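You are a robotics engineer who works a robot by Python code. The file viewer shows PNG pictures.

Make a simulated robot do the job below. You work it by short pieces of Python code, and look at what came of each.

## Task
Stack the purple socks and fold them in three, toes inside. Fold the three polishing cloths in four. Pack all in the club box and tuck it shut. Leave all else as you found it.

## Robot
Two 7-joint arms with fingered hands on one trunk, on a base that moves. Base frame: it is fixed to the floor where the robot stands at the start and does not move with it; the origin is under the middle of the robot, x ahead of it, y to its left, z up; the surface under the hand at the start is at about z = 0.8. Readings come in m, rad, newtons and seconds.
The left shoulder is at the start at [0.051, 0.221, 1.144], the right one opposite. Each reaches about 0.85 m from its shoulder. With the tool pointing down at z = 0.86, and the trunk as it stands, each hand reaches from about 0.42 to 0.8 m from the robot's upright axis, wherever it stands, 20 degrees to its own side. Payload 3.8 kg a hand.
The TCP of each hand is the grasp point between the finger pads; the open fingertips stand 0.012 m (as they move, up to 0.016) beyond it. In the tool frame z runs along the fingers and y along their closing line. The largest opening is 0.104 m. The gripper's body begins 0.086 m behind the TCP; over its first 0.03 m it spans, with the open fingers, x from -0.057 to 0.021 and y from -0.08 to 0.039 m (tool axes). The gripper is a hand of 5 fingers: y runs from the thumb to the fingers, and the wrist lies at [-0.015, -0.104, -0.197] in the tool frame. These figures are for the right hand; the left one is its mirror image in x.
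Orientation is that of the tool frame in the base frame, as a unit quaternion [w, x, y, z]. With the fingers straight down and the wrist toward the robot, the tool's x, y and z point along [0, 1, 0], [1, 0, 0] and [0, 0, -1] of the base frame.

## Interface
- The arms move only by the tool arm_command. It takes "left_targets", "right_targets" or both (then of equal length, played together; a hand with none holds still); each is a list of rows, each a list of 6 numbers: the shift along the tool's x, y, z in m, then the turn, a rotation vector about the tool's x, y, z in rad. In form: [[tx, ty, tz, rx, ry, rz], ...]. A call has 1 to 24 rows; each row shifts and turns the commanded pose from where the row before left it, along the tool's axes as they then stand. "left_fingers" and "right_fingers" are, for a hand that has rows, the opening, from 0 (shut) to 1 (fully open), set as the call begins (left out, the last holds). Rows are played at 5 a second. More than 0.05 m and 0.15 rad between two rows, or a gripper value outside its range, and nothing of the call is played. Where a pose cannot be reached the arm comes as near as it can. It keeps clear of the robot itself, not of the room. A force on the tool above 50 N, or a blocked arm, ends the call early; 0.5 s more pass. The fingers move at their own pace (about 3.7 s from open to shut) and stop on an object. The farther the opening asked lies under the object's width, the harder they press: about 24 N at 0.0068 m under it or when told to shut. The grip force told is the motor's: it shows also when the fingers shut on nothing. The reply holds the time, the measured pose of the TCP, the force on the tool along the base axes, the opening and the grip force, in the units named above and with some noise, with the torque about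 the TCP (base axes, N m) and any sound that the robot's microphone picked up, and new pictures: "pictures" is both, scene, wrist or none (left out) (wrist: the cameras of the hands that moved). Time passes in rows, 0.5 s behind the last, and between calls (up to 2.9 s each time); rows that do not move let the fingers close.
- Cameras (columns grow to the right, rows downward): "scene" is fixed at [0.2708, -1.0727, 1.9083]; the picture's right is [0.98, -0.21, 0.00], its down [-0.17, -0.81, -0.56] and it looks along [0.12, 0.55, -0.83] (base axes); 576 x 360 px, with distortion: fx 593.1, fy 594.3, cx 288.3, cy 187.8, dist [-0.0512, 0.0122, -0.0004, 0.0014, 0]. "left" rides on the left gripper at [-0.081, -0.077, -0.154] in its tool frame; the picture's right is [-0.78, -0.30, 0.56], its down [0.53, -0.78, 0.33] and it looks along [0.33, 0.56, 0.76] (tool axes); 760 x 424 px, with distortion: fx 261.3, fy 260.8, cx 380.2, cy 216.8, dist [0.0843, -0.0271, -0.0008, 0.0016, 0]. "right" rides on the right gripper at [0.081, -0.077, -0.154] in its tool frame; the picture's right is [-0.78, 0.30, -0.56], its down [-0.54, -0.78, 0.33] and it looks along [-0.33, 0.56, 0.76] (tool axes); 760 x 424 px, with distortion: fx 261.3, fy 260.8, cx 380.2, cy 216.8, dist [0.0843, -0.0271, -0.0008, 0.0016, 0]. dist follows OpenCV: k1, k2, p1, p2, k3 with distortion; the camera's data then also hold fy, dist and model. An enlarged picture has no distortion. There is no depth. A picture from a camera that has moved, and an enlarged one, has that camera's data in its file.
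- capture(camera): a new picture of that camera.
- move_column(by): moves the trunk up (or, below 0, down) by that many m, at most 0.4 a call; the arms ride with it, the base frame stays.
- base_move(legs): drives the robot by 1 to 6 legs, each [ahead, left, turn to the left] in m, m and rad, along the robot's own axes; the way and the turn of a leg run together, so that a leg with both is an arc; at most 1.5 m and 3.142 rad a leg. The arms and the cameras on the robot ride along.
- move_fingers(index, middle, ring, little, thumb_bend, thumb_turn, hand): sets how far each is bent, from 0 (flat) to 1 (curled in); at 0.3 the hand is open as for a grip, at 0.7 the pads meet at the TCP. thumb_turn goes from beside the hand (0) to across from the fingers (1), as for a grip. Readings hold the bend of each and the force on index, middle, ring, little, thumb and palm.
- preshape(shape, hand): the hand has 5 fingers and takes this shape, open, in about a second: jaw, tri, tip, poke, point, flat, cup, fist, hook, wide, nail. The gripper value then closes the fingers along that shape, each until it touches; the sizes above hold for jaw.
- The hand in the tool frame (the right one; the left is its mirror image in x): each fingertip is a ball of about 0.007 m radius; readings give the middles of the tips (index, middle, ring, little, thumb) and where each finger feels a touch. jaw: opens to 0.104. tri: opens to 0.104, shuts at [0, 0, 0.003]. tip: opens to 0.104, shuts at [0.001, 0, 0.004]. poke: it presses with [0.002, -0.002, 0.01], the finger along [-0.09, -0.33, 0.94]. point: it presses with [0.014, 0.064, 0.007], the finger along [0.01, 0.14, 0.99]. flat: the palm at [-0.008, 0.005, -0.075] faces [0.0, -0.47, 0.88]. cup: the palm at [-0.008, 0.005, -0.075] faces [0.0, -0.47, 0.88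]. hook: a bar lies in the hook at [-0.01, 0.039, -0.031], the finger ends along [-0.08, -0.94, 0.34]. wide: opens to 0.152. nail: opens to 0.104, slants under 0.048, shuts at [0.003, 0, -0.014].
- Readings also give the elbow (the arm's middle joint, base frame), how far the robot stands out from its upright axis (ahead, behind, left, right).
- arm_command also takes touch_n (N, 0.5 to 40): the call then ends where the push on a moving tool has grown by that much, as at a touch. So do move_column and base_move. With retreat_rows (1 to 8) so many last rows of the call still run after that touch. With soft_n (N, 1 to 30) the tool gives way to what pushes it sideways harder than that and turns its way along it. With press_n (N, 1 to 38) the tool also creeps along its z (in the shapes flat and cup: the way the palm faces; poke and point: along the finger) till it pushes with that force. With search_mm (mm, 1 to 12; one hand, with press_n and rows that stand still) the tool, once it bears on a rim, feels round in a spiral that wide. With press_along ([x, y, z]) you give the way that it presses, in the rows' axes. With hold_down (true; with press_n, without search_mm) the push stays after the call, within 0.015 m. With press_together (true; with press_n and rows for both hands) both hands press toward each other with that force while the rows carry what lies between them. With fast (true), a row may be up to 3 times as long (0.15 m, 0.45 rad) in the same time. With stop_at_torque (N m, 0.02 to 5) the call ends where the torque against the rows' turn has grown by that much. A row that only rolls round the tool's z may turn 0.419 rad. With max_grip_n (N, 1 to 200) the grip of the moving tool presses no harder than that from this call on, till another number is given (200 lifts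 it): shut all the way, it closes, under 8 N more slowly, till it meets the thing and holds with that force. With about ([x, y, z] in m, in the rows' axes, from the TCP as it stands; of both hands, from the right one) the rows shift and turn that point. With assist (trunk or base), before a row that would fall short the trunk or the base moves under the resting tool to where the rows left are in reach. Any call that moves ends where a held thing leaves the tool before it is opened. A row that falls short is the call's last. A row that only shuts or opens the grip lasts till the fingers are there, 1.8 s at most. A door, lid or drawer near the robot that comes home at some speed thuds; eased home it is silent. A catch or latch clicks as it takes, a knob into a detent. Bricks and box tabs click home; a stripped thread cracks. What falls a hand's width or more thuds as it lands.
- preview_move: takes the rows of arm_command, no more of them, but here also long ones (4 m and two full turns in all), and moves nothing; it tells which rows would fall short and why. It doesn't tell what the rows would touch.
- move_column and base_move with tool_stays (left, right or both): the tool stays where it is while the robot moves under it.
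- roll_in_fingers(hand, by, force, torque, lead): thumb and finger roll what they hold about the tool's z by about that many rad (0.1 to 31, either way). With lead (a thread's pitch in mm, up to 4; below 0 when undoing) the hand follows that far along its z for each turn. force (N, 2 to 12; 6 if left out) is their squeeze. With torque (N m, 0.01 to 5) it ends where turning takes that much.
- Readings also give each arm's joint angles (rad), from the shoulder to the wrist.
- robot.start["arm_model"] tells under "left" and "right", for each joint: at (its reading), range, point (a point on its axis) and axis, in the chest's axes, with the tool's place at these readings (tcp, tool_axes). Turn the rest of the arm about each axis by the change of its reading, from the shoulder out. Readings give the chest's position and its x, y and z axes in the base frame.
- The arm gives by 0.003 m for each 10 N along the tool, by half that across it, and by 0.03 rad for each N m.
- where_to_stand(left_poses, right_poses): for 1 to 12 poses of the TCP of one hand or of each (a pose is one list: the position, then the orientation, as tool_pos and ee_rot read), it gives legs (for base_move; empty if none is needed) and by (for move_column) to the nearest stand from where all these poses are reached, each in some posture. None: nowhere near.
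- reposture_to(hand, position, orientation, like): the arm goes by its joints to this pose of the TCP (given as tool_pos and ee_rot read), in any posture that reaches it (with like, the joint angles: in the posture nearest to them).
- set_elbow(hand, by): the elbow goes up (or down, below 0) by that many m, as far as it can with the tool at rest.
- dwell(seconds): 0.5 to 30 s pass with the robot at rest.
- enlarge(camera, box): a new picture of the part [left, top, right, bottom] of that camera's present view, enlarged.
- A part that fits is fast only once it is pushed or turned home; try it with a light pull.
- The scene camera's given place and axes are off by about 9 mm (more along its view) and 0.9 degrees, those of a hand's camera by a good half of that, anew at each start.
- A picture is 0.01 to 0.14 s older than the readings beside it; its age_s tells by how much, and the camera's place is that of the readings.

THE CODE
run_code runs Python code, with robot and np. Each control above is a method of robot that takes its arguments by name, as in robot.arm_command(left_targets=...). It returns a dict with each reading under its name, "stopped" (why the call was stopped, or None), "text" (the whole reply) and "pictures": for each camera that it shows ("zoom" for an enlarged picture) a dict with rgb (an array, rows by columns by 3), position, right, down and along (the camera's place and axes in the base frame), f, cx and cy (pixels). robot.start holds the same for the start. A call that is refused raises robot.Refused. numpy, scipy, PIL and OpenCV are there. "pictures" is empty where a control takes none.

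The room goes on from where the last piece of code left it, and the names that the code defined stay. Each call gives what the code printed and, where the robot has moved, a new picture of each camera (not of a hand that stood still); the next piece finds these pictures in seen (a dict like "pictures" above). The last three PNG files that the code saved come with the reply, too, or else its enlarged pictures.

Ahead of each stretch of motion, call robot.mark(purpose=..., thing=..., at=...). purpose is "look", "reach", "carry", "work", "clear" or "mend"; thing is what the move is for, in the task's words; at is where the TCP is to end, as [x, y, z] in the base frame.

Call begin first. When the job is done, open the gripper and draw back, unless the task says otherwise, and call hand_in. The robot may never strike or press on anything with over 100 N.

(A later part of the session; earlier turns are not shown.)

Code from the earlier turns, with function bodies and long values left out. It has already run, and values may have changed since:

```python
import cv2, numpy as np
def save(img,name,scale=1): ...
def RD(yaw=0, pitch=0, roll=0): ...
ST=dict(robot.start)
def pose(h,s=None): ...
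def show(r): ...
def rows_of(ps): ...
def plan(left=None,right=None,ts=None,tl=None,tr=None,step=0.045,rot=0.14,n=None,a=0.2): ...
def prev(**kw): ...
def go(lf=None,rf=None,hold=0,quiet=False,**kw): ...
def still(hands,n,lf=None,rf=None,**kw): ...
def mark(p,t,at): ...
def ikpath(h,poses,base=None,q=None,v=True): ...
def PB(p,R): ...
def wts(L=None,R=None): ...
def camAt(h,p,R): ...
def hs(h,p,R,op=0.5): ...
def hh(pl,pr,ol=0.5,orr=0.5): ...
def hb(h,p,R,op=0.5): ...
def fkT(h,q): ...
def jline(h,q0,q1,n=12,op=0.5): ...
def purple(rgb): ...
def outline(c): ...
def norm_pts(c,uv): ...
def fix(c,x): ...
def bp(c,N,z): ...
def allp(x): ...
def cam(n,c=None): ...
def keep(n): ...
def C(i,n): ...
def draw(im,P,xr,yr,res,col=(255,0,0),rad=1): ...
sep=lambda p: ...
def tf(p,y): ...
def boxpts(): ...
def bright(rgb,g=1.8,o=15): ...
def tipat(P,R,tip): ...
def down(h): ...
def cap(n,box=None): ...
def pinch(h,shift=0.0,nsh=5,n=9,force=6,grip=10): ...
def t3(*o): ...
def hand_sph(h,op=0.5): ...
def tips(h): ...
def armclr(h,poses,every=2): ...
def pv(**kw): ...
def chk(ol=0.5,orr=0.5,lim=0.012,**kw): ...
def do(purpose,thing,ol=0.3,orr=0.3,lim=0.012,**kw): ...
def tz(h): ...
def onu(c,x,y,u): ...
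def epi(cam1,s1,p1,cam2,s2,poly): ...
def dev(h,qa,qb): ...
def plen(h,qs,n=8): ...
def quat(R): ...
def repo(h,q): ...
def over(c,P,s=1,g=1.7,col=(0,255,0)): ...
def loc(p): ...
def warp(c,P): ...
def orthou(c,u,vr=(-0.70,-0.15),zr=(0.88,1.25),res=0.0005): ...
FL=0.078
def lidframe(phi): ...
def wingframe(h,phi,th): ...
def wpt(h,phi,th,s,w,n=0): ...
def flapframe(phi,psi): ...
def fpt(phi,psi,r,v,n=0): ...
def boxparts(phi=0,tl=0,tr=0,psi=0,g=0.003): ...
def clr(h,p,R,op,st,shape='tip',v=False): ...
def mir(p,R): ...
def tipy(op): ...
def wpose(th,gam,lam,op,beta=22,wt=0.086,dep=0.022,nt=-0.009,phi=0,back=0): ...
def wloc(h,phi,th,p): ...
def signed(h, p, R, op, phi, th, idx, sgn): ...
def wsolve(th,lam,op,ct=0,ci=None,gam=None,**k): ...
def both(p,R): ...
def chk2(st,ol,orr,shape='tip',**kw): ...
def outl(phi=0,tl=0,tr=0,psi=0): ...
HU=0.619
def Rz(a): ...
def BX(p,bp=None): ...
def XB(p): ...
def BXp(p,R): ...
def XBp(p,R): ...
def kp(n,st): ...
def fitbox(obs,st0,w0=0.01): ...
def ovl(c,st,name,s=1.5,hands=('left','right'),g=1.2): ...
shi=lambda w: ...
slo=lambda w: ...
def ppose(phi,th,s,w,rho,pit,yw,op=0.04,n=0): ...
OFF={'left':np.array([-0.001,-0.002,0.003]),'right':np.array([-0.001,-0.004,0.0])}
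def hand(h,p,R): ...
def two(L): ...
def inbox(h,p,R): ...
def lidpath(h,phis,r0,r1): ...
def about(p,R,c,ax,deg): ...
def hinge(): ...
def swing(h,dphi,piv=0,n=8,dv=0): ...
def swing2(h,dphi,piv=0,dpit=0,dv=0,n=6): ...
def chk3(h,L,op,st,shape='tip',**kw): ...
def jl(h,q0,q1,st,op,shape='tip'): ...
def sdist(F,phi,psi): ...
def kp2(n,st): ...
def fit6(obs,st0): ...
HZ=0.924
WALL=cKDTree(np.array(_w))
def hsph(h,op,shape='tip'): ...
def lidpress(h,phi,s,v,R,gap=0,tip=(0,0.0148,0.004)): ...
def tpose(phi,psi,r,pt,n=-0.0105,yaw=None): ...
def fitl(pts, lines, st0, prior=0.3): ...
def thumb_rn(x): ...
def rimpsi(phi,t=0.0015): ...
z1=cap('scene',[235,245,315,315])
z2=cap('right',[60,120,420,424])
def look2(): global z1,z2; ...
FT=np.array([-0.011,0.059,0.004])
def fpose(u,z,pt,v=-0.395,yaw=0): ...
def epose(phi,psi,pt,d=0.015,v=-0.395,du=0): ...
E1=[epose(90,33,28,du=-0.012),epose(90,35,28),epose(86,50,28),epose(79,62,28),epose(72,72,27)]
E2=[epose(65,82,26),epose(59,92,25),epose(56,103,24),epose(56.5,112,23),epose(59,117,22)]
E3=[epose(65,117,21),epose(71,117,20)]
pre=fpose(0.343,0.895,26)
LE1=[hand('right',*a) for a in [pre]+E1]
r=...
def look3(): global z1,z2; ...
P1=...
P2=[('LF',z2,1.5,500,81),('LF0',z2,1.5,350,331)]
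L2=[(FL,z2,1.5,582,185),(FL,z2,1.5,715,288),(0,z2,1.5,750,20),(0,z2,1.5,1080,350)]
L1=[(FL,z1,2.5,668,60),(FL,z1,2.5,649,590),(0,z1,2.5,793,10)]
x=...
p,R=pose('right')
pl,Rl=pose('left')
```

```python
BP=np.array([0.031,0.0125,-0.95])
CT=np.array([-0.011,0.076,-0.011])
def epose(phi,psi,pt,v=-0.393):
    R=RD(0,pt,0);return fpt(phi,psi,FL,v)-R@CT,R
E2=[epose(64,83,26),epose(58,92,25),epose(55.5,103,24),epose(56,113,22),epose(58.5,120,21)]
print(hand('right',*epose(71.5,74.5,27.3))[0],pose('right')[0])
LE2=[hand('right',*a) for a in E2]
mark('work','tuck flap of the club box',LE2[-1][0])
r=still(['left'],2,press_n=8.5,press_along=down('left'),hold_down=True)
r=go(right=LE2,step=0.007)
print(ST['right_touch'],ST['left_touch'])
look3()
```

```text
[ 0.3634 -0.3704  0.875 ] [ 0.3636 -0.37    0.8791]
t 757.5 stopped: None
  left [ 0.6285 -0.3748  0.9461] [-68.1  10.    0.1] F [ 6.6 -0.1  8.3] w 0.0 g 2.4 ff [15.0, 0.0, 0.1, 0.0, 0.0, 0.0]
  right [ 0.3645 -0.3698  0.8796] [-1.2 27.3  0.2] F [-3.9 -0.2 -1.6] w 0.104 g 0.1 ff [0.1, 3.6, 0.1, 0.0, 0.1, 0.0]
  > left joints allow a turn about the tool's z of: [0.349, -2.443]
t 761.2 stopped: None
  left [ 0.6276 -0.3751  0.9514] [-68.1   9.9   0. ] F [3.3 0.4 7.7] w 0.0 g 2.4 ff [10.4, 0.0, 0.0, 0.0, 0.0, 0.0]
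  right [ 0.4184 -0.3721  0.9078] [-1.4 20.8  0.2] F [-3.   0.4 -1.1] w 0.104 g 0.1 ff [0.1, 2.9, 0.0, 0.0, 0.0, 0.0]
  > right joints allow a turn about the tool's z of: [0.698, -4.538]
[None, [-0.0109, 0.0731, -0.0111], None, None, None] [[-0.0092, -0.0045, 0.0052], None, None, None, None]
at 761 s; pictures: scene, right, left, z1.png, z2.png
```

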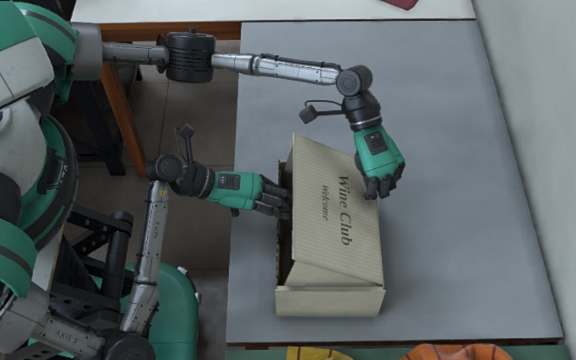

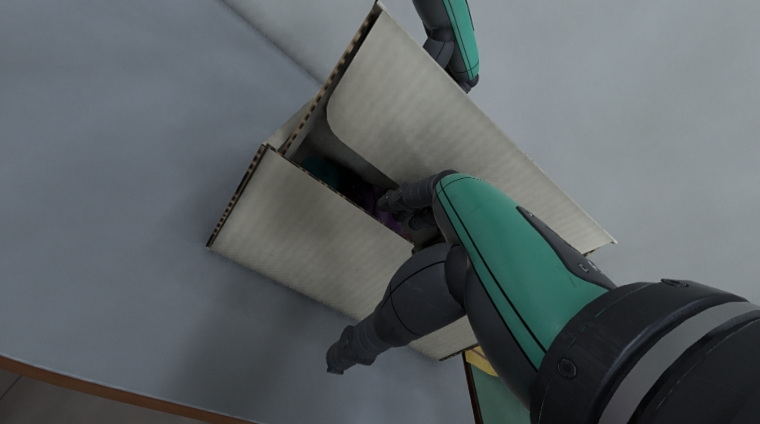

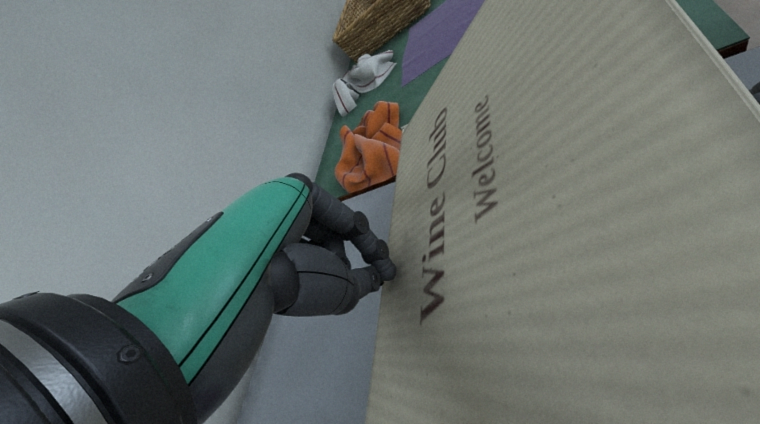

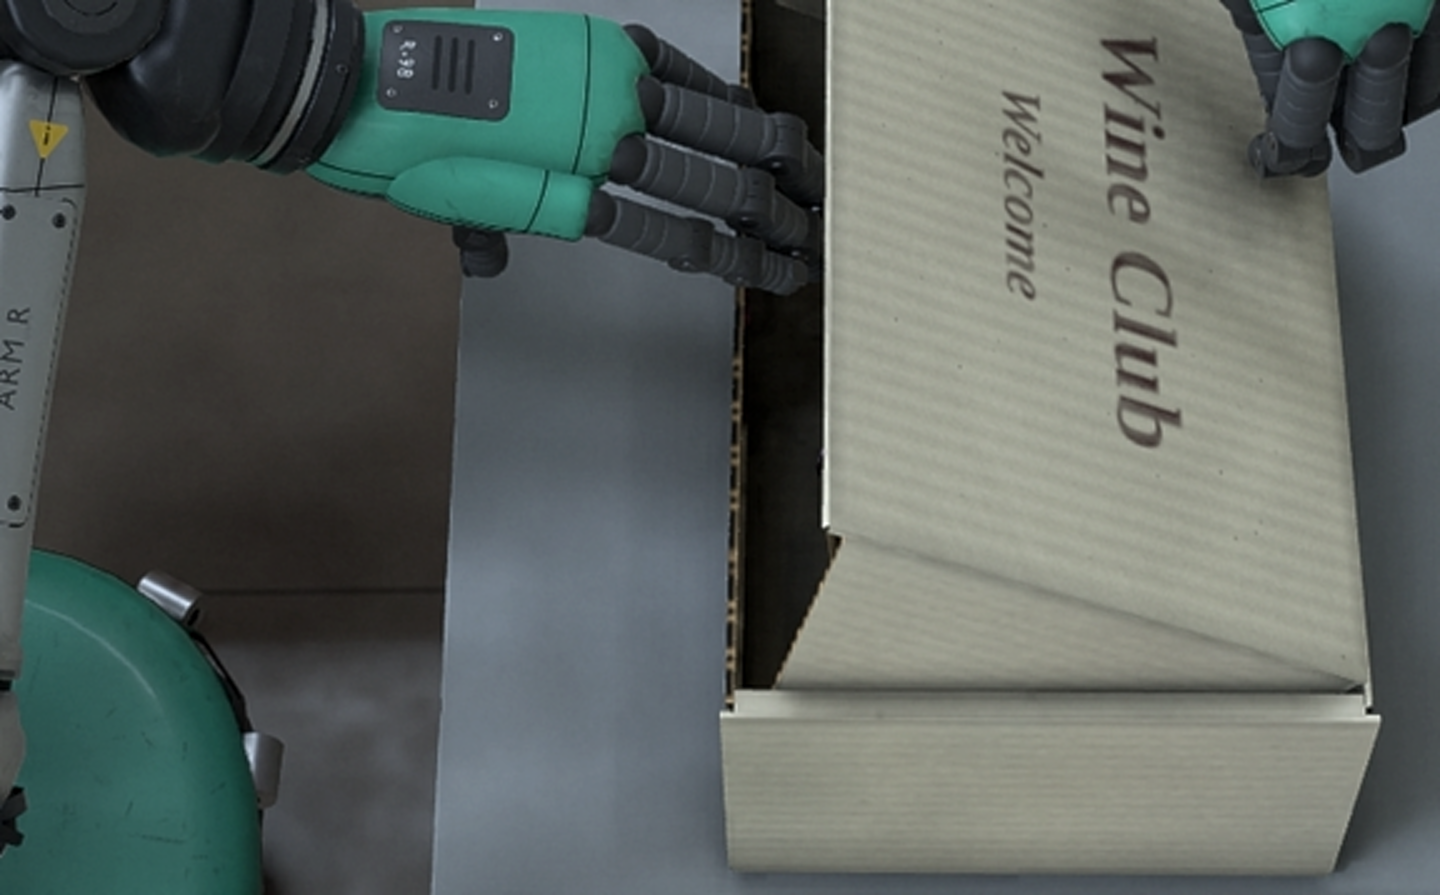

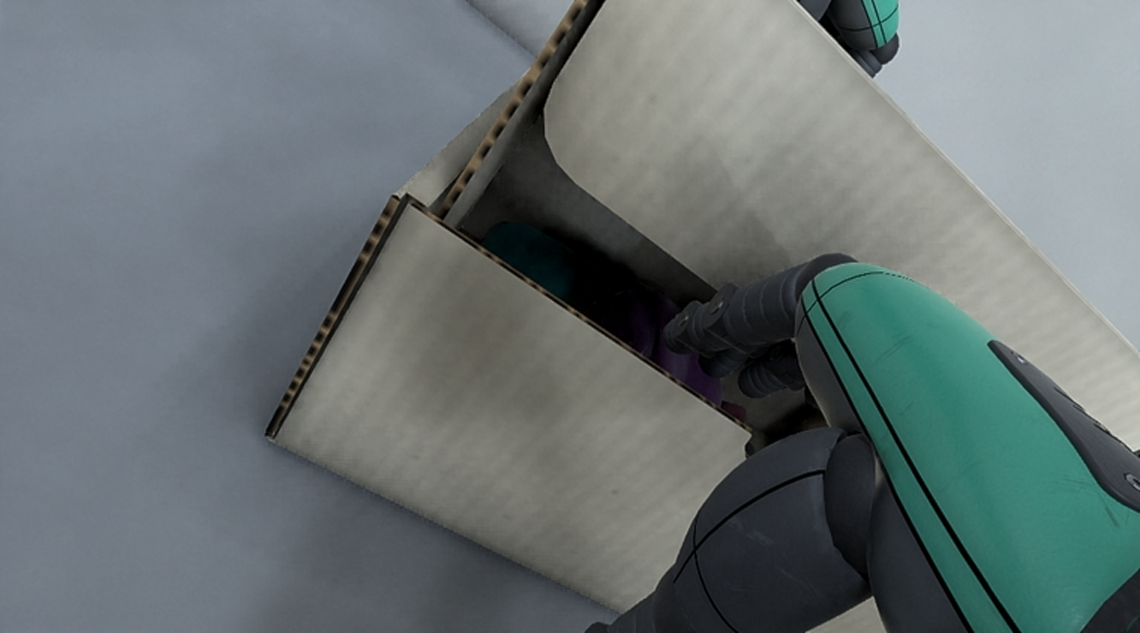

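```python
P1=[('RF',z1,2.5,721,713),('RF0',z1,2.5,729,868),('RR',z1,2.5,1378,717),('RR0',z1,2.5,1333,871)]
P2=[('LF',z2,1.5,394,196),('LF0',z2,1.5,265,436)]
L2=[(FL,z2,1.5,582,187),(FL,z2,1.5,715,290),(0,z2,1.5,815,20),(0,z2,1.5,1130,340)]
L1=[(0,z1,2.5,825,20),(0,z1,2.5,825,515)]
x=fitl(P1+P2,L1+L2,[58,120]);print(BX(fpt(x[3],x[4],FL,-0.395),x[:3]).round(4))
p,R=pose('right');print('touch',p+R@np.array(ST['right_touch'][1])-OFF['right'])
E3=[epose(62,120.5,20),epose(67,121,19),epose(72,121,18)]
for a in E3: print((a[0]+a[1]@CT).round(4),(a[0]+a[1]@FT).round(4))
LE3=[hand('right',*a) for a in E3]
mark('work','tuck flap of the club box',LE3[-1][0])
r=still(['left'],2,press_n=12,press_along=down('left'),hold_down=True)
r=go(right=LE3,step=0.006,touch_n=8)
print(ST['right_touch'],ST['left_touch'])
look3()
```

```text
BP [ 0.0271  0.0126 -0.9503] phi,psi [ 59.1 120.1] res [('RF', 0.9), ('RF0', 2.8), ('RR', 2.8), ('RR0', 3.8), ('LF', 4.2), ('LF0', 2.7)] [-3.5 -2.1  0.3 -0.3  1.6  1.6]
[ 0.4824 -0.3813  0.9435]
touch [ 0.4835 -0.3806  0.9441]
[ 0.4546 -0.393   0.9353] [ 0.4438 -0.393   0.9154]
[ 0.455 -0.393  0.921] [ 0.4438 -0.393   0.9013]
[ 0.4558 -0.393   0.9067] [ 0.4443 -0.393   0.8872]
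t 762.1 stopped: None
  left [ 0.6274 -0.3754  0.9509] [-68.1  10.1  -0. ] F [ 3.7 -0.3 11.1] w 0.0 g 2.5 ff [13.5, 0.0, 0.0, 0.1, 0.0, 0.0]
  right [ 0.4184 -0.3719  0.9077] [-1.2 20.7  0.1] F [-2.6  0.5 -1.9] w 0.104 g 0.0 ff [0.1, 2.5, 0.1, 0.1, 0.1, 0.0]
  > left joints allow a turn about the tool's z of: [0.349, -2.443]
t 764.5 stopped: stopped in row 8 (right hand): the force on the tool changed by as much as was asked; the commanded pose now lies on the row's line, as far along as the tool got
  left [ 0.6267 -0.3756  0.9456] [-68.2  10.   -0.1] F [ 1.6 -1.  10.2] w 0.0 g 2.8 ff [12.1, 0.0, 0.1, 0.1, 0.1, 0.0]
  right [ 0.4176 -0.3708  0.8805] [-0.9 18.5  0. ] F [-1.1  0.5  0. ] w 0.1016 g 0.0 ff [2.3, 2.2, 0.0, 0.0, 0.0, 0.1]
  > right joints allow a turn about the tool's z of: [0.873, -4.538]
  > stopped in row 8 (right hand): the force on the tool changed by as much as was asked; the commanded pose now lies on the row's line, as far along as the tool got
[[0.0077, 0.0388, -0.0334], [-0.01, 0.0722, -0.0118], None, None, None] [[-0.0087, -0.0056, 0.0048], None, None, None, None]
at 764 s; pictures: scene, right, left, z1.png, z2.png
```

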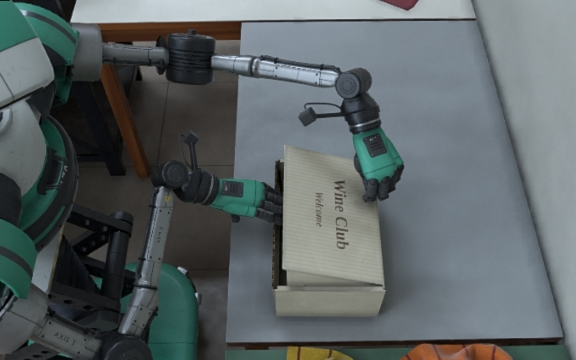

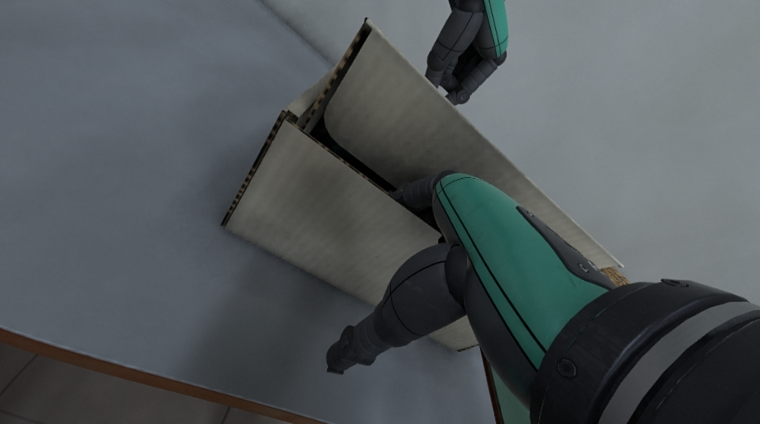

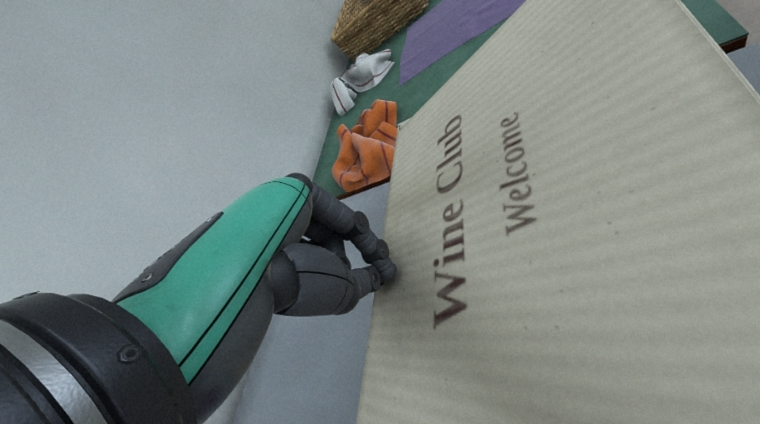

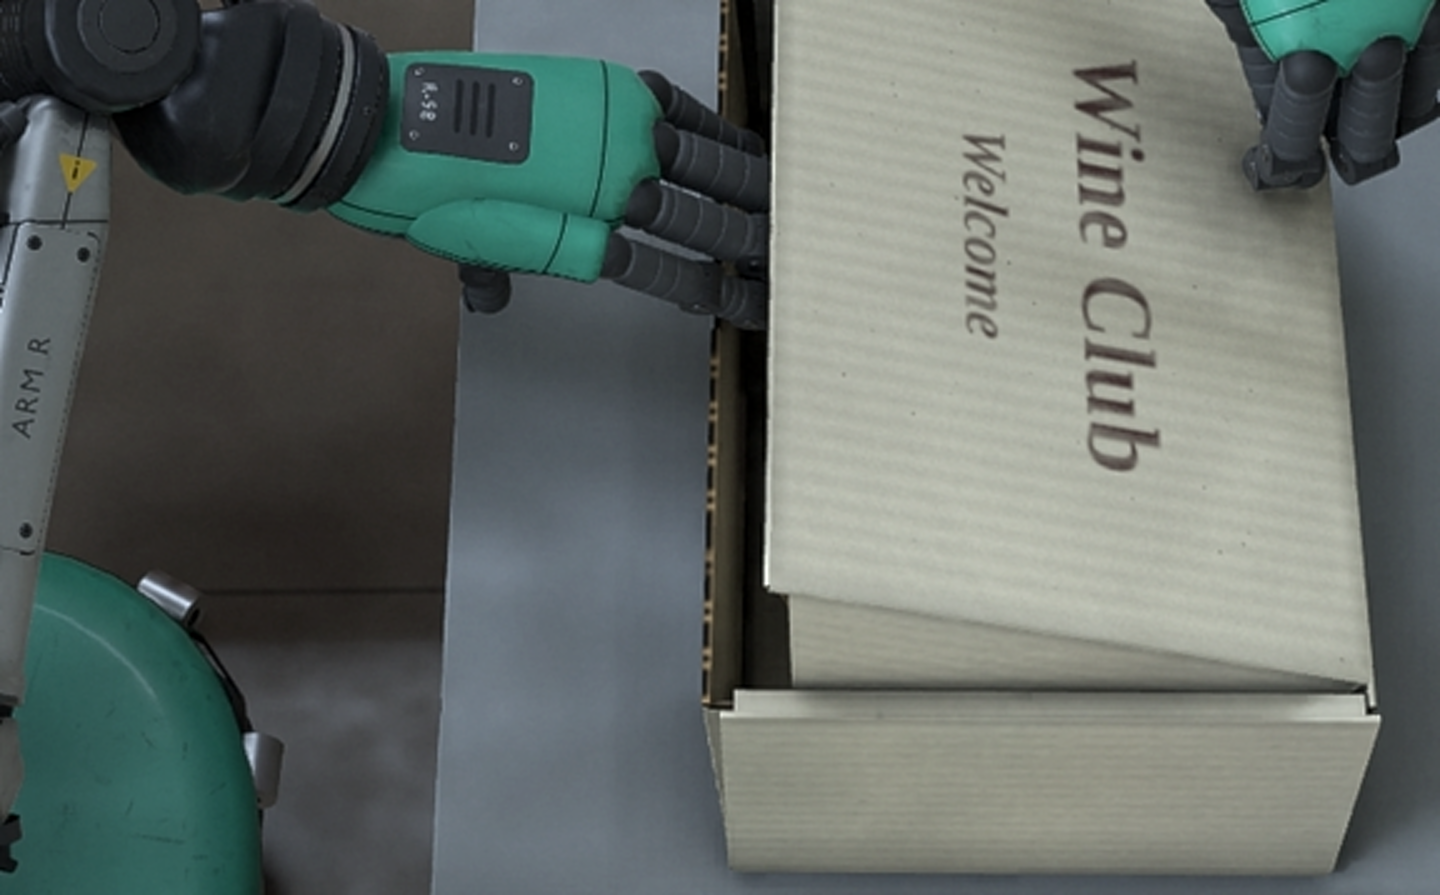

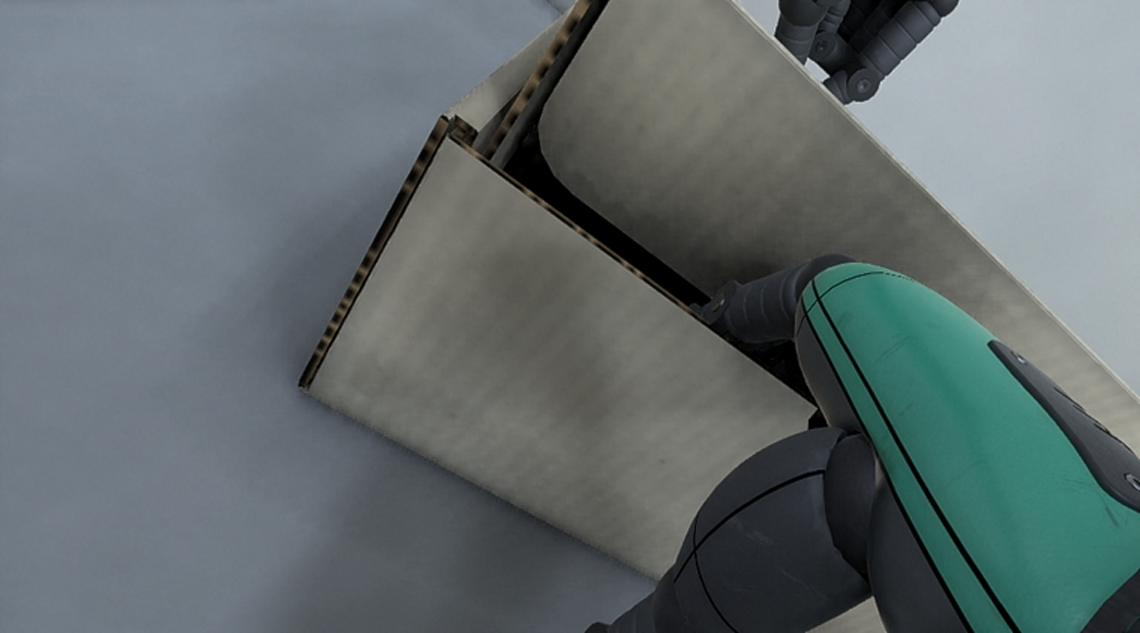

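```python
P1=[('RF',z1,2.5,721,713),('RF0',z1,2.5,729,868),('RR',z1,2.5,1378,717),('RR0',z1,2.5,1333,871)]
P2=[('LF',z2,1.5,444,117),('LF0',z2,1.5,299,387)]
L2=[(FL,z2,1.5,582,200),(FL,z2,1.5,700,292),(0,z2,1.5,755,20),(0,z2,1.5,1130,400)]
L1=[(0,z1,2.5,775,20),(0,z1,2.5,766,575)]
x=fitl(P1+P2,L1+L2,[69,122]);print(BX(fpt(x[3],x[4],FL,-0.395),x[:3]).round(4))
BP=x[:3].copy()
p,R=pose('right')
for t in ST['right_touch'][:2]: print('touch',XB(p+R@np.array(t)-OFF['right']))
print('tips',XB(np.array(ST['right_fingertips'])@R.T+p-OFF['right']).round(4))
pl,Rl=pose('left');print(ST['left_fingertips']);q=XB(tips('left')-OFF['left']);es,en=lidframe(x[3]);print(q,(q-[HU,0,HZ])@es,(q-[HU,0,HZ])@en)
```

```text
BP [ 0.0273  0.0125 -0.9595] phi,psi [ 71.7 122.9] res [('RF', 1.0), ('RF0', 2.7), ('RR', 2.5), ('RR0', 3.6), ('LF', 4.2), ('LF0', 2.6)] [-2.5 -2.   0.5 -0.5  2.2 -0.8]
[ 0.4861 -0.3815  0.9082]
touch [ 0.4168 -0.3737  0.9245]
touch [ 0.4554 -0.3914  0.9146]
tips [[ 0.4457 -0.3751  0.8944]
 [ 0.4475 -0.3929  0.8948]
 [ 0.4479 -0.4085  0.8993]
 [ 0.4387 -0.425   0.9164]
 [ 0.3348 -0.3812  0.8597]]
[[-0.0059, -0.0044, -0.001], [0.0089, -0.0025, -0.0545], [0.025, -0.0057, -0.0612], [0.037, -0.0068, -0.0671], [0.0061, -0.001, 0.0024]]
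[[ 0.5926 -0.3829  0.9428]
 [ 0.6052 -0.3819  0.9401]] [0.031  0.0181] [-0.0096 -0.0109]
at 764 s; pictures: none, as the robot has not moved
```

```python
RL=RD(-68,10,0)
IT=np.array([-0.004,-0.002,0.002])
def lpose(phi,s,gap=0,v=-0.383,R=None):
    R=RL if R is None else R;es,en=lidframe(phi);q=np.array([HU,v,HZ])+es*s-en*(0.0096+gap)
    return BX(q)+OFF['left']-R@IT,R
LH=[lpose(70.5,0.036,0.011),lpose(70.5,0.08,0.014),lpose(70.5,0.126,0.010),lpose(71,0.135,0),lpose(73.3,0.135,0)]
print(pose('left')[0],[a[0].round(4) for a in LH])
_=ikpath('left',LH+[lpose(90,0.135)])
mark('work','lid of the club box',LH[-1][0])
r=go(left=LH,step=0.022)
print(ST['right_touch'],ST['left_touch'],ST['left_fingertips'])
look3()
```

```text
[ 0.6267 -0.3756  0.9456] [array([ 0.6232, -0.3737,  0.9608]), array([ 0.5828, -0.373 ,  0.9783]), array([ 0.5381, -0.3723,  0.9899]), array([ 0.5258, -0.3721,  0.9823]), array([ 0.5237, -0.372 ,  0.9773])]
left [ 0.6232 -0.3737  0.9608] [-68.  10.   0.] err 0.0000 0.000 [ 1.31  0.32 -0.87  0.95  1.51 -1.19 -0.82] elb [ 0.28 -0.13  1.08] wr [ 0.59 -0.24  1.14]
left [ 0.5828 -0.373   0.9783] [-68.  10.   0.] err 0.0000 0.000 [ 1.25  0.45 -0.87  1.25  1.49 -1.2  -0.64] elb [ 0.26 -0.09  1.07] wr [ 0.55 -0.24  1.15]
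left [ 0.5381 -0.3723  0.9899] [-68.  10.   0.] err 0.0000 0.000 [ 1.18  0.57 -0.85  1.51  1.48 -1.2  -0.5 ] elb [ 0.24 -0.06  1.06] wr [ 0.5  -0.24  1.17]
left [ 0.5258 -0.3721  0.9823] [-68.  10.   0.] err 0.0000 0.000 [ 1.15  0.6  -0.86  1.57  1.47 -1.18 -0.47] elb [ 0.24 -0.05  1.06] wr [ 0.49 -0.24  1.16]
left [ 0.5237 -0.372   0.9773] [-68.  10.   0.] err 0.0000 0.000 [ 1.14  0.61 -0.86  1.58  1.47 -1.18 -0.47] elb [ 0.23 -0.05  1.06] wr [ 0.49 -0.24  1.15]
left [ 0.5153 -0.3719  0.9389] [-68.  10.   0.] err 0.0000 0.000 [ 1.06  0.63 -0.88  1.61  1.44 -1.11 -0.5 ] elb [ 0.22 -0.05  1.04] wr [ 0.48 -0.24  1.12]
t 766.5 stopped: None
  left [ 0.5239 -0.3729  0.974 ] [-68.   10.3   0.1] F [ 2.8 -2.3  5.4] w 0.0 g 15.9 ff [8.7, 0.0, 0.0, 0.0, 0.0, 0.0]
  right [ 0.4176 -0.3707  0.8791] [-1.  18.4  0.1] F [-3.   0.4 -1.4] w 0.104 g 0.1 ff [2.6, 4.5, 0.0, 0.1, 0.0, 0.1]
  > left joints allow a turn about the tool's z of: [1.745, -3.491]
[[0.0092, 0.0396, -0.0351], [-0.0104, 0.0712, -0.0408], None, None, None] [[-0.0077, -0.0003, 0.0064], None, None, None, None] [[-0.006, -0.0007, 0.0013], [0.0089, -0.003, -0.0525], [0.025, -0.0057, -0.0612], [0.037, -0.0068, -0.0671], [0.0057, 0.0001, 0.0021]]
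at 767 s; pictures: scene, left, z1.png, z2.png
```

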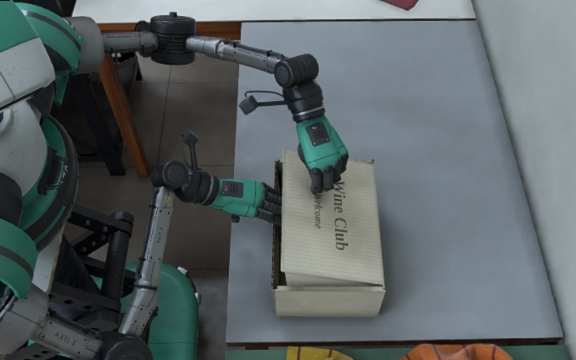

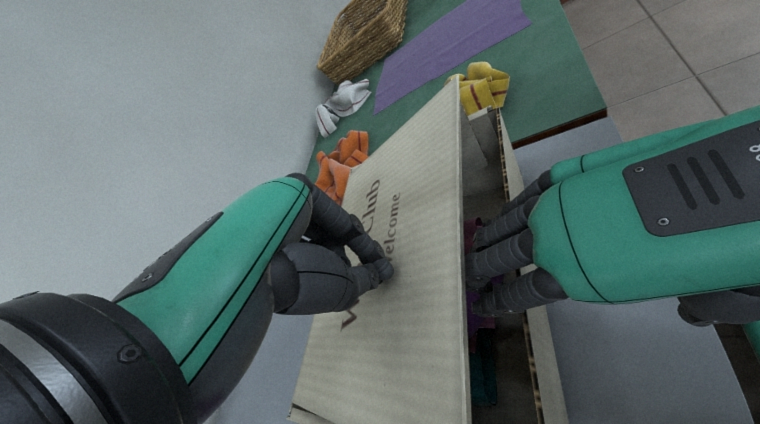

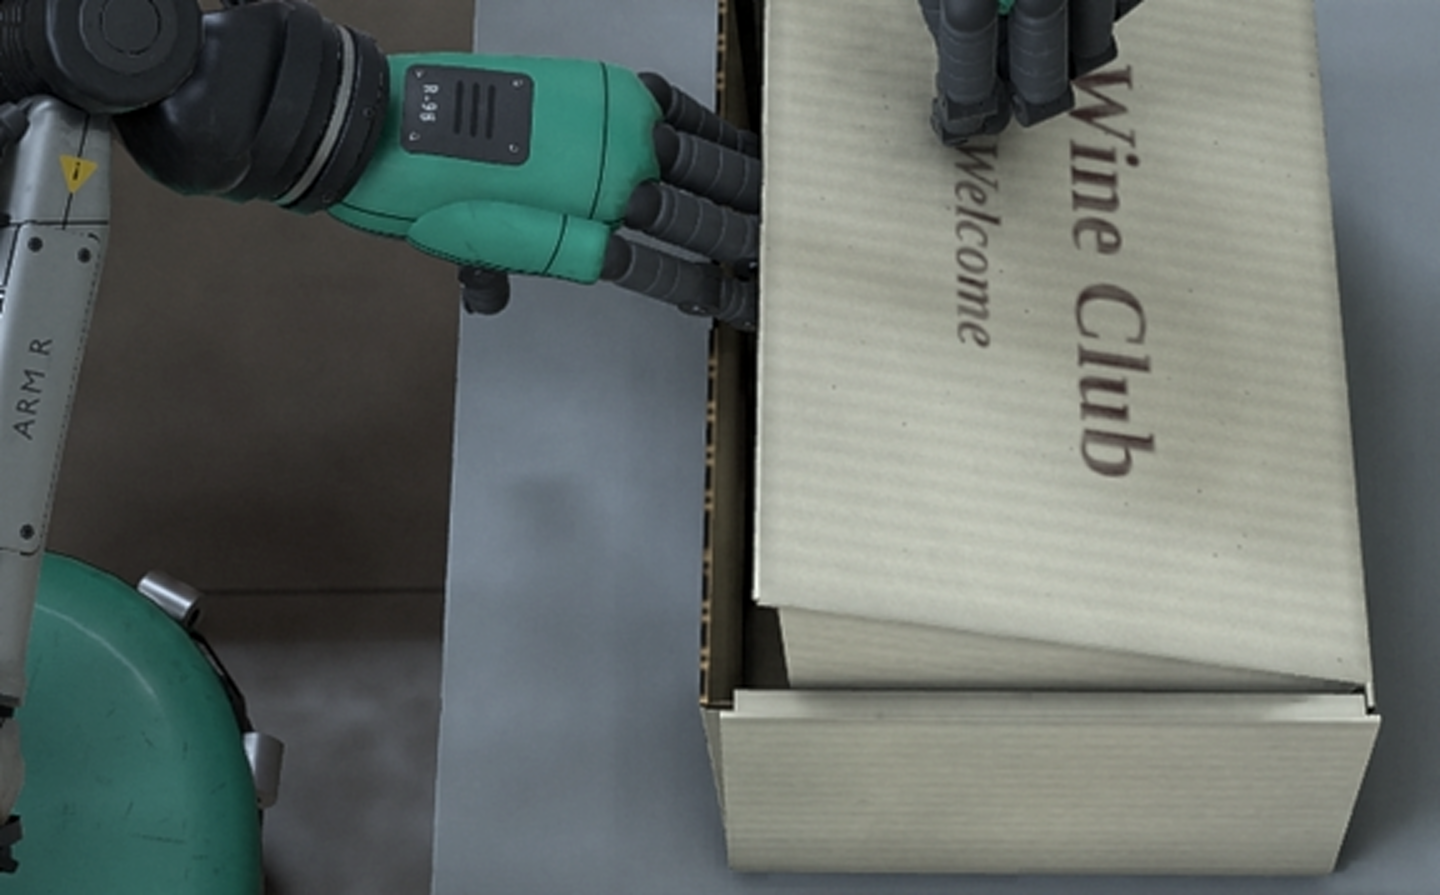

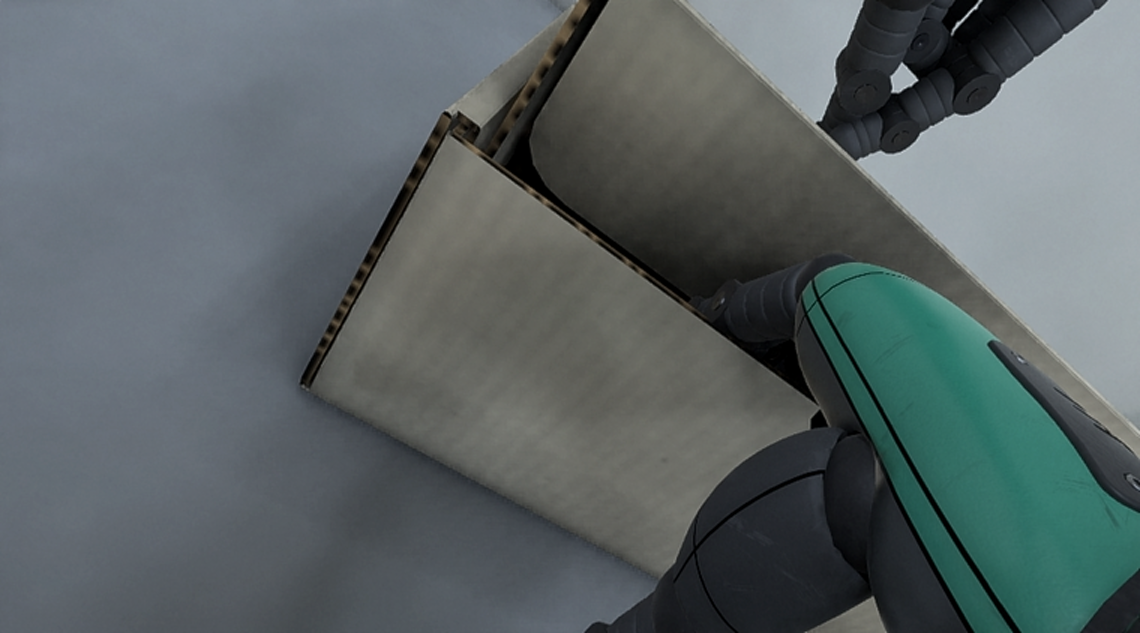

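```python
p,R=inbox('right',*pose('right'));print(p+R@FT)
W=[(0.4435,0.905,22),(0.437,0.918,27),(0.428,0.933,31),(0.412,0.943,32),(0.395,0.943,30)]
LW=[hand('right',*fpose(*a,v=-0.393)) for a in W]
mark('clear','tuck flap of the club box',LW[-1][0])
r=go(right=LW,step=0.009)
print(ST['right_touch'],ST['left_touch'])
look3()
```

```text
[ 0.4479 -0.3923  0.8939]
t 770.5 stopped: None
  left [ 0.5238 -0.3723  0.9711] [-68.1   9.9   0. ] F [ 0.9 -0.4  1.2] w 0.0 g 2.3 ff [0.1, 0.0, 0.0, 0.0, 0.0, 0.0]
  right [ 0.3697 -0.3707  0.9178] [-0.8 30.1 -0.3] F [-0.4  0.4 -0.8] w 0.103 g 0.1 ff [0.0, 0.0, 0.0, 0.0, 0.1, 0.0]
  > right joints allow a turn about the tool's z of: [0.873, -5.236]
[[0.0092, 0.0396, -0.0351], [-0.0104, 0.0712, -0.0408], None, None, None] [[-0.0077, -0.0003, 0.0064], None, None, None, None]
at 771 s; pictures: scene, right, z1.png, z2.png
```

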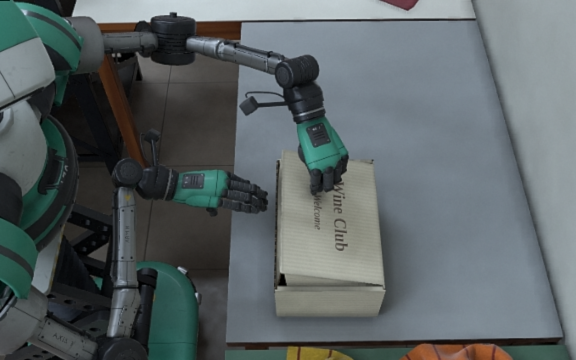

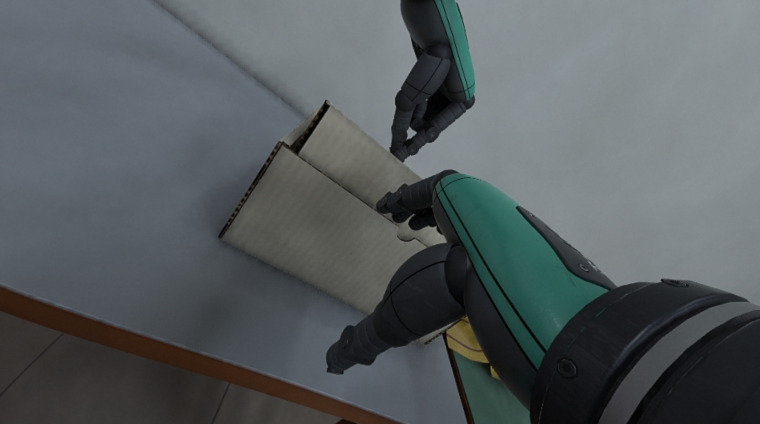

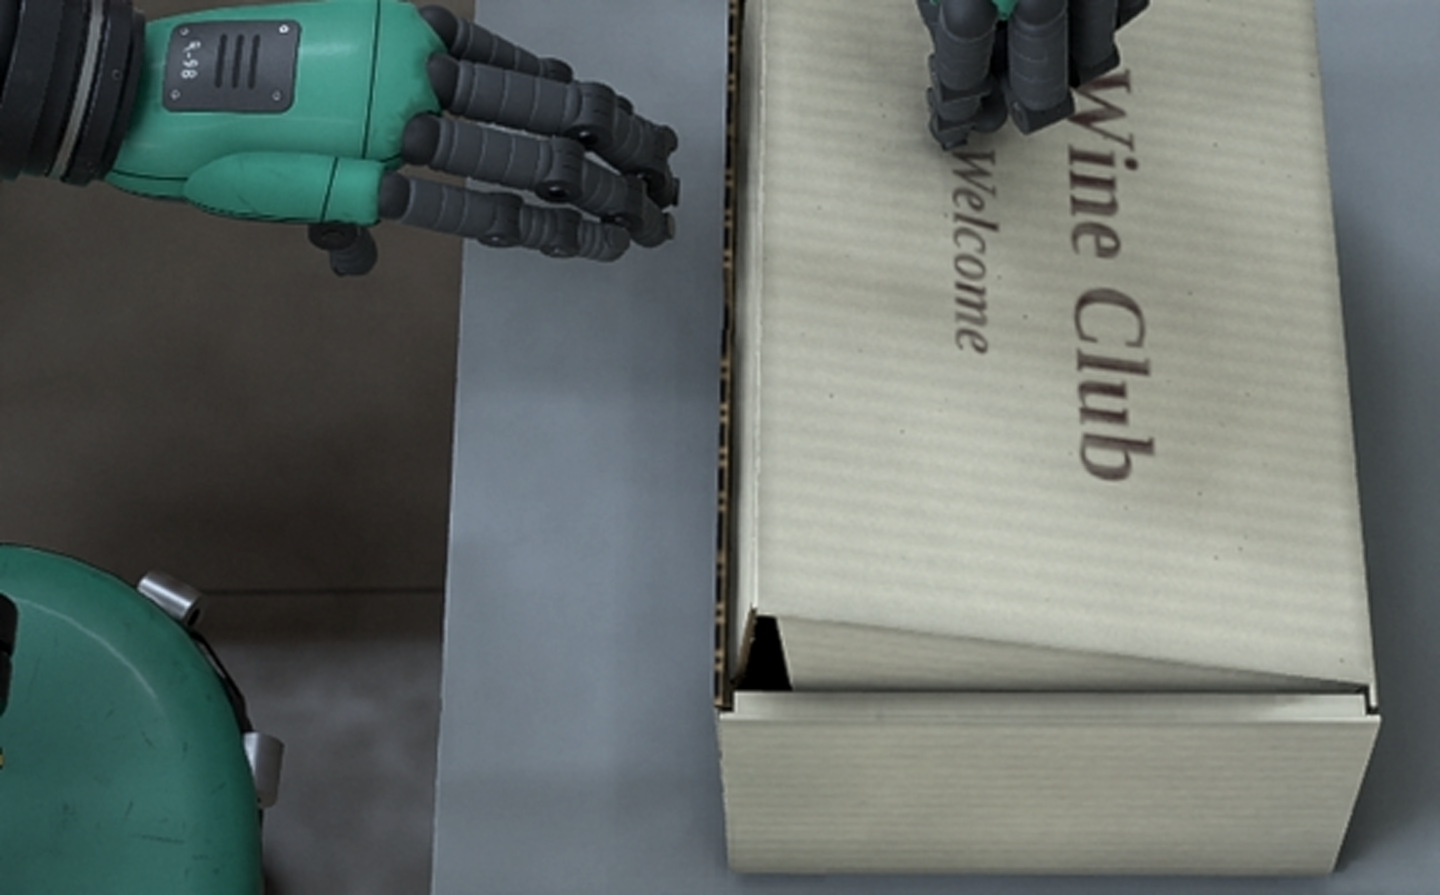

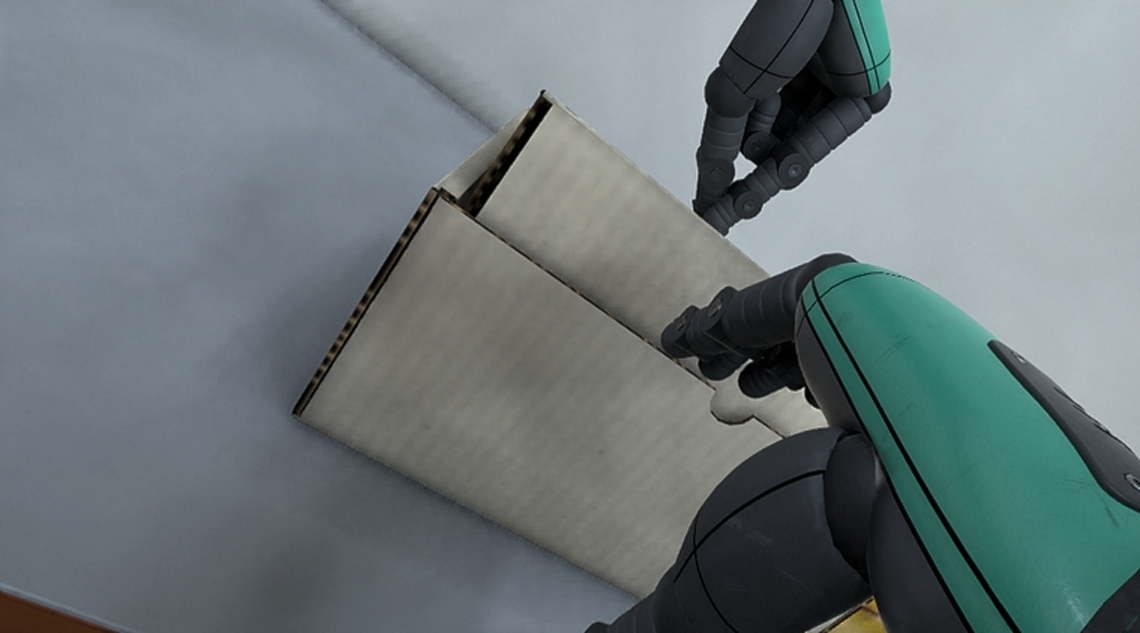

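```python
LC=[lpose(a,0.135) for a in(80,85,89,91.3)]
mark('work','lid of the club box',LC[-1][0])
r=go(left=LC,step=0.006,touch_n=10)
print(ST['left_fingertips'])
look3()
```

```text
t 773.3 stopped: None
  left [ 0.5151 -0.3717  0.936 ] [-67.5  10.   -0. ] F [ 1.4 -0.3  1.8] w 0.0 g 16.2 ff [0.1, 0.0, 0.0, 0.0, 0.0, 0.0]
  right [ 0.3698 -0.3707  0.9177] [-0.8 30.1 -0.3] F [-0.5  0.4 -0.8] w 0.103 g 0.1 ff [0.0, 0.0, 0.0, 0.0, 0.0, 0.0]
  > left joints allow a turn about the tool's z of: [2.443, -3.316]
[[-0.0037, -0.0052, 0.0003], [0.0089, -0.0032, -0.0551], [0.0252, -0.0055, -0.0629], [0.0368, -0.0064, -0.0681], [0.0068, 0.0017, -0.0007]]
at 773 s; pictures: scene, left, z1.png, z2.png
```

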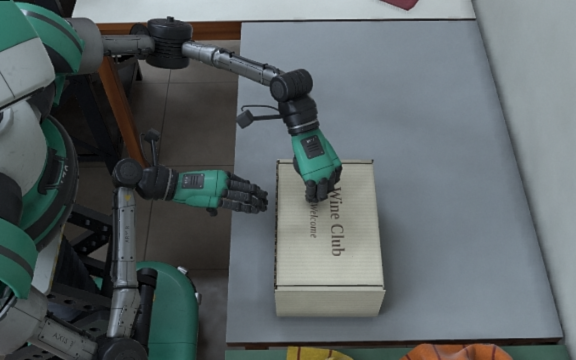

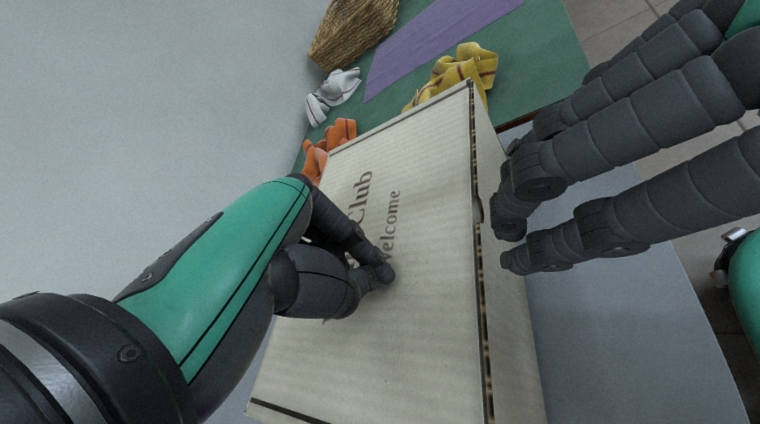

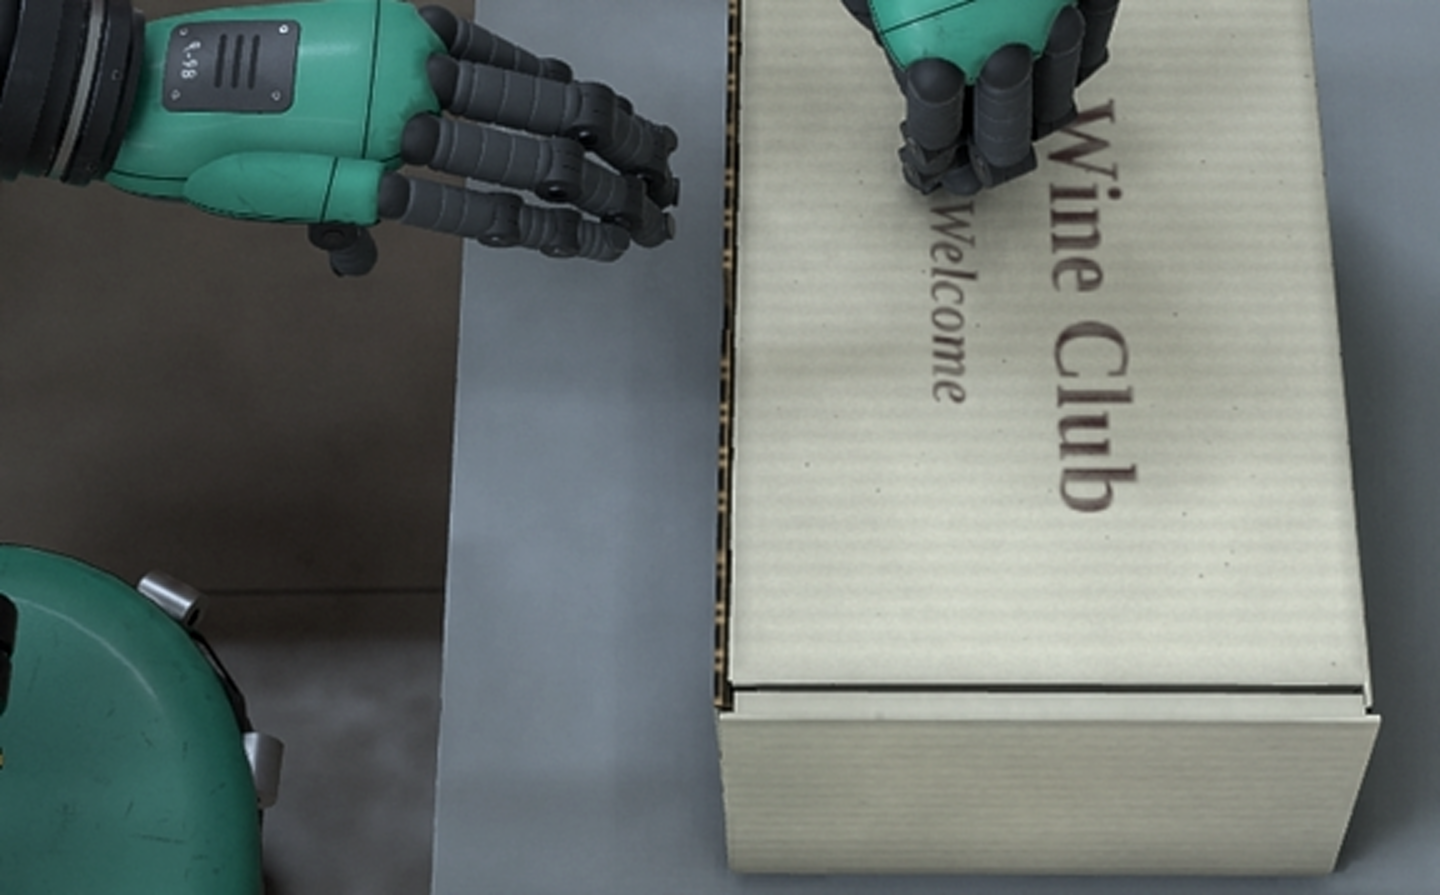

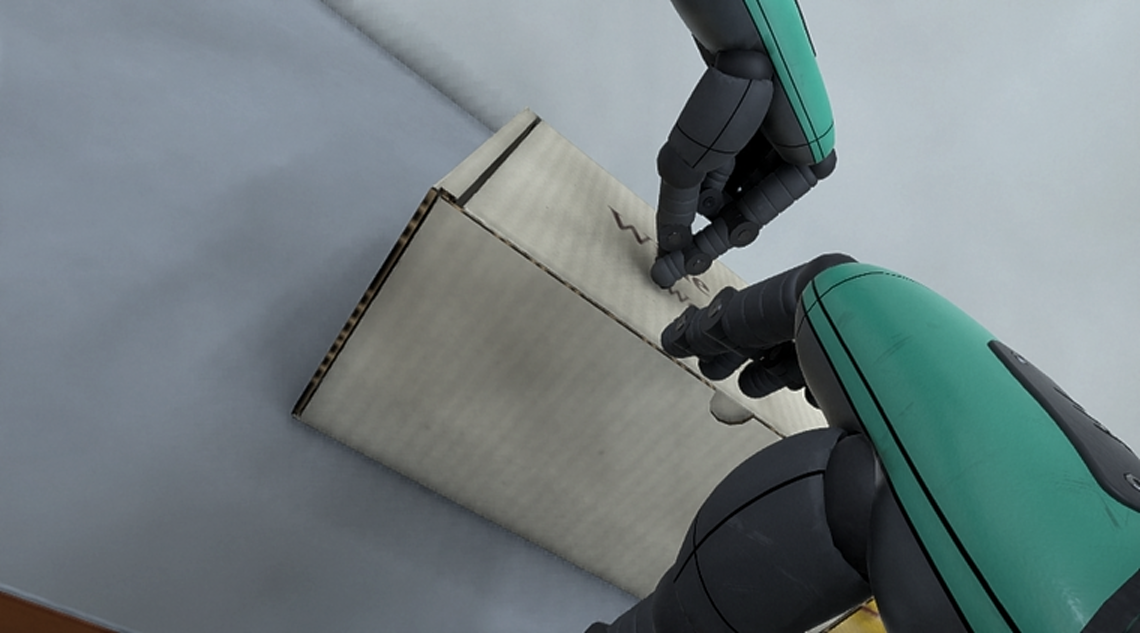

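```python
LL_=[(np.array([0.513,-0.365,0.975]),RD(-67,10,0)),(np.array([0.50,-0.28,1.035]),RD(-55,15,0)),(np.array([0.48,-0.14,1.05]),RD(-35,22,0))]
LR_=[(np.array([0.366,-0.372,0.955]),RD(-1,34,0)),(np.array([0.375,-0.385,1.04]),RD(0,46,0))]
_=ikpath('left',LL_);_=ikpath('right',LR_)
ok=pv(left=LL_,right=LR_,step=0.035)
if ok:
    mark('clear','club box',LL_[-1][0])
    r=go(left=LL_,right=LR_,lf=1,rf=1,step=0.035,hold=2)
    z1=cap('scene',[245,145,415,330]);save(cv2.resize(bright(z1['rgb'],1.2,3),None,fx=2.5,fy=2.5,interpolation=cv2.INTER_CUBIC),'z1.png')
    z4=cap('scene',[255,270,395,325]);save(cv2.resize(bright(z4['rgb'],1.2,3),None,fx=2.5,fy=2.5,interpolation=cv2.INTER_CUBIC),'z4.png')
```

```text
left [ 0.513 -0.365  0.975] [-67.  10.   0.] err 0.0000 0.000 [ 1.11  0.66 -0.85  1.65  1.46 -1.16 -0.44] elb [ 0.23 -0.04  1.05] wr [ 0.47 -0.23  1.15]
left [ 0.5   -0.28   1.035] [-55.  15.   0.] err 0.0000 0.000 [ 1.03  0.94 -0.68  1.86  1.53 -1.11 -0.28] elb [0.17 0.02 1.07] wr [ 0.43 -0.15  1.2 ]
left [ 0.48 -0.14  1.05] [-35.  22.   0.] err 0.0000 0.000 [ 0.35  1.07  0.1   2.02  1.45 -1.07 -0.22] elb [0.07 0.06 1.04] wr [ 0.35 -0.03  1.19]
right [ 0.366 -0.372  0.955] [-1. 34. -0.] err 0.0000 0.000 [ 0.71  0.25 -1.34  2.25 -0.6  -1.82  1.16] elb [ 0.18 -0.69  0.93] wr [ 0.17 -0.38  1.06]
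right [ 0.375 -0.385  1.04 ] [ 0. 46.  0.] err 0.0000 0.000 [ 0.83  0.27 -1.33  2.36 -0.68 -1.84  1.07] elb [ 0.21 -0.69  0.96] wr [ 0.16 -0.4   1.1 ]
12 rows: every row is in reach
t 776.3 stopped: None
  left [ 0.4811 -0.1403  1.0499] [-35.3  22.    0.1] F [ 0.6 -1.1 -0.1] w 0.104 g 0.1 ff [0.0, 0.0, 0.0, 0.0, 0.0, 0.0]
  right [ 0.3758 -0.385   1.0401] [-0.3 45.6  0.3] F [-0.5  0.5 -0.7] w 0.103 g 0.1 ff [0.0, 0.1, 0.0, 0.0, 0.0, 0.0]
  > left joints allow a turn about the tool's z of: [2.967, -2.793]
  > right joints allow a turn about the tool's z of: [0.873, -5.236]
at 776 s; pictures: scene, right, left, z1.png, z4.png
```

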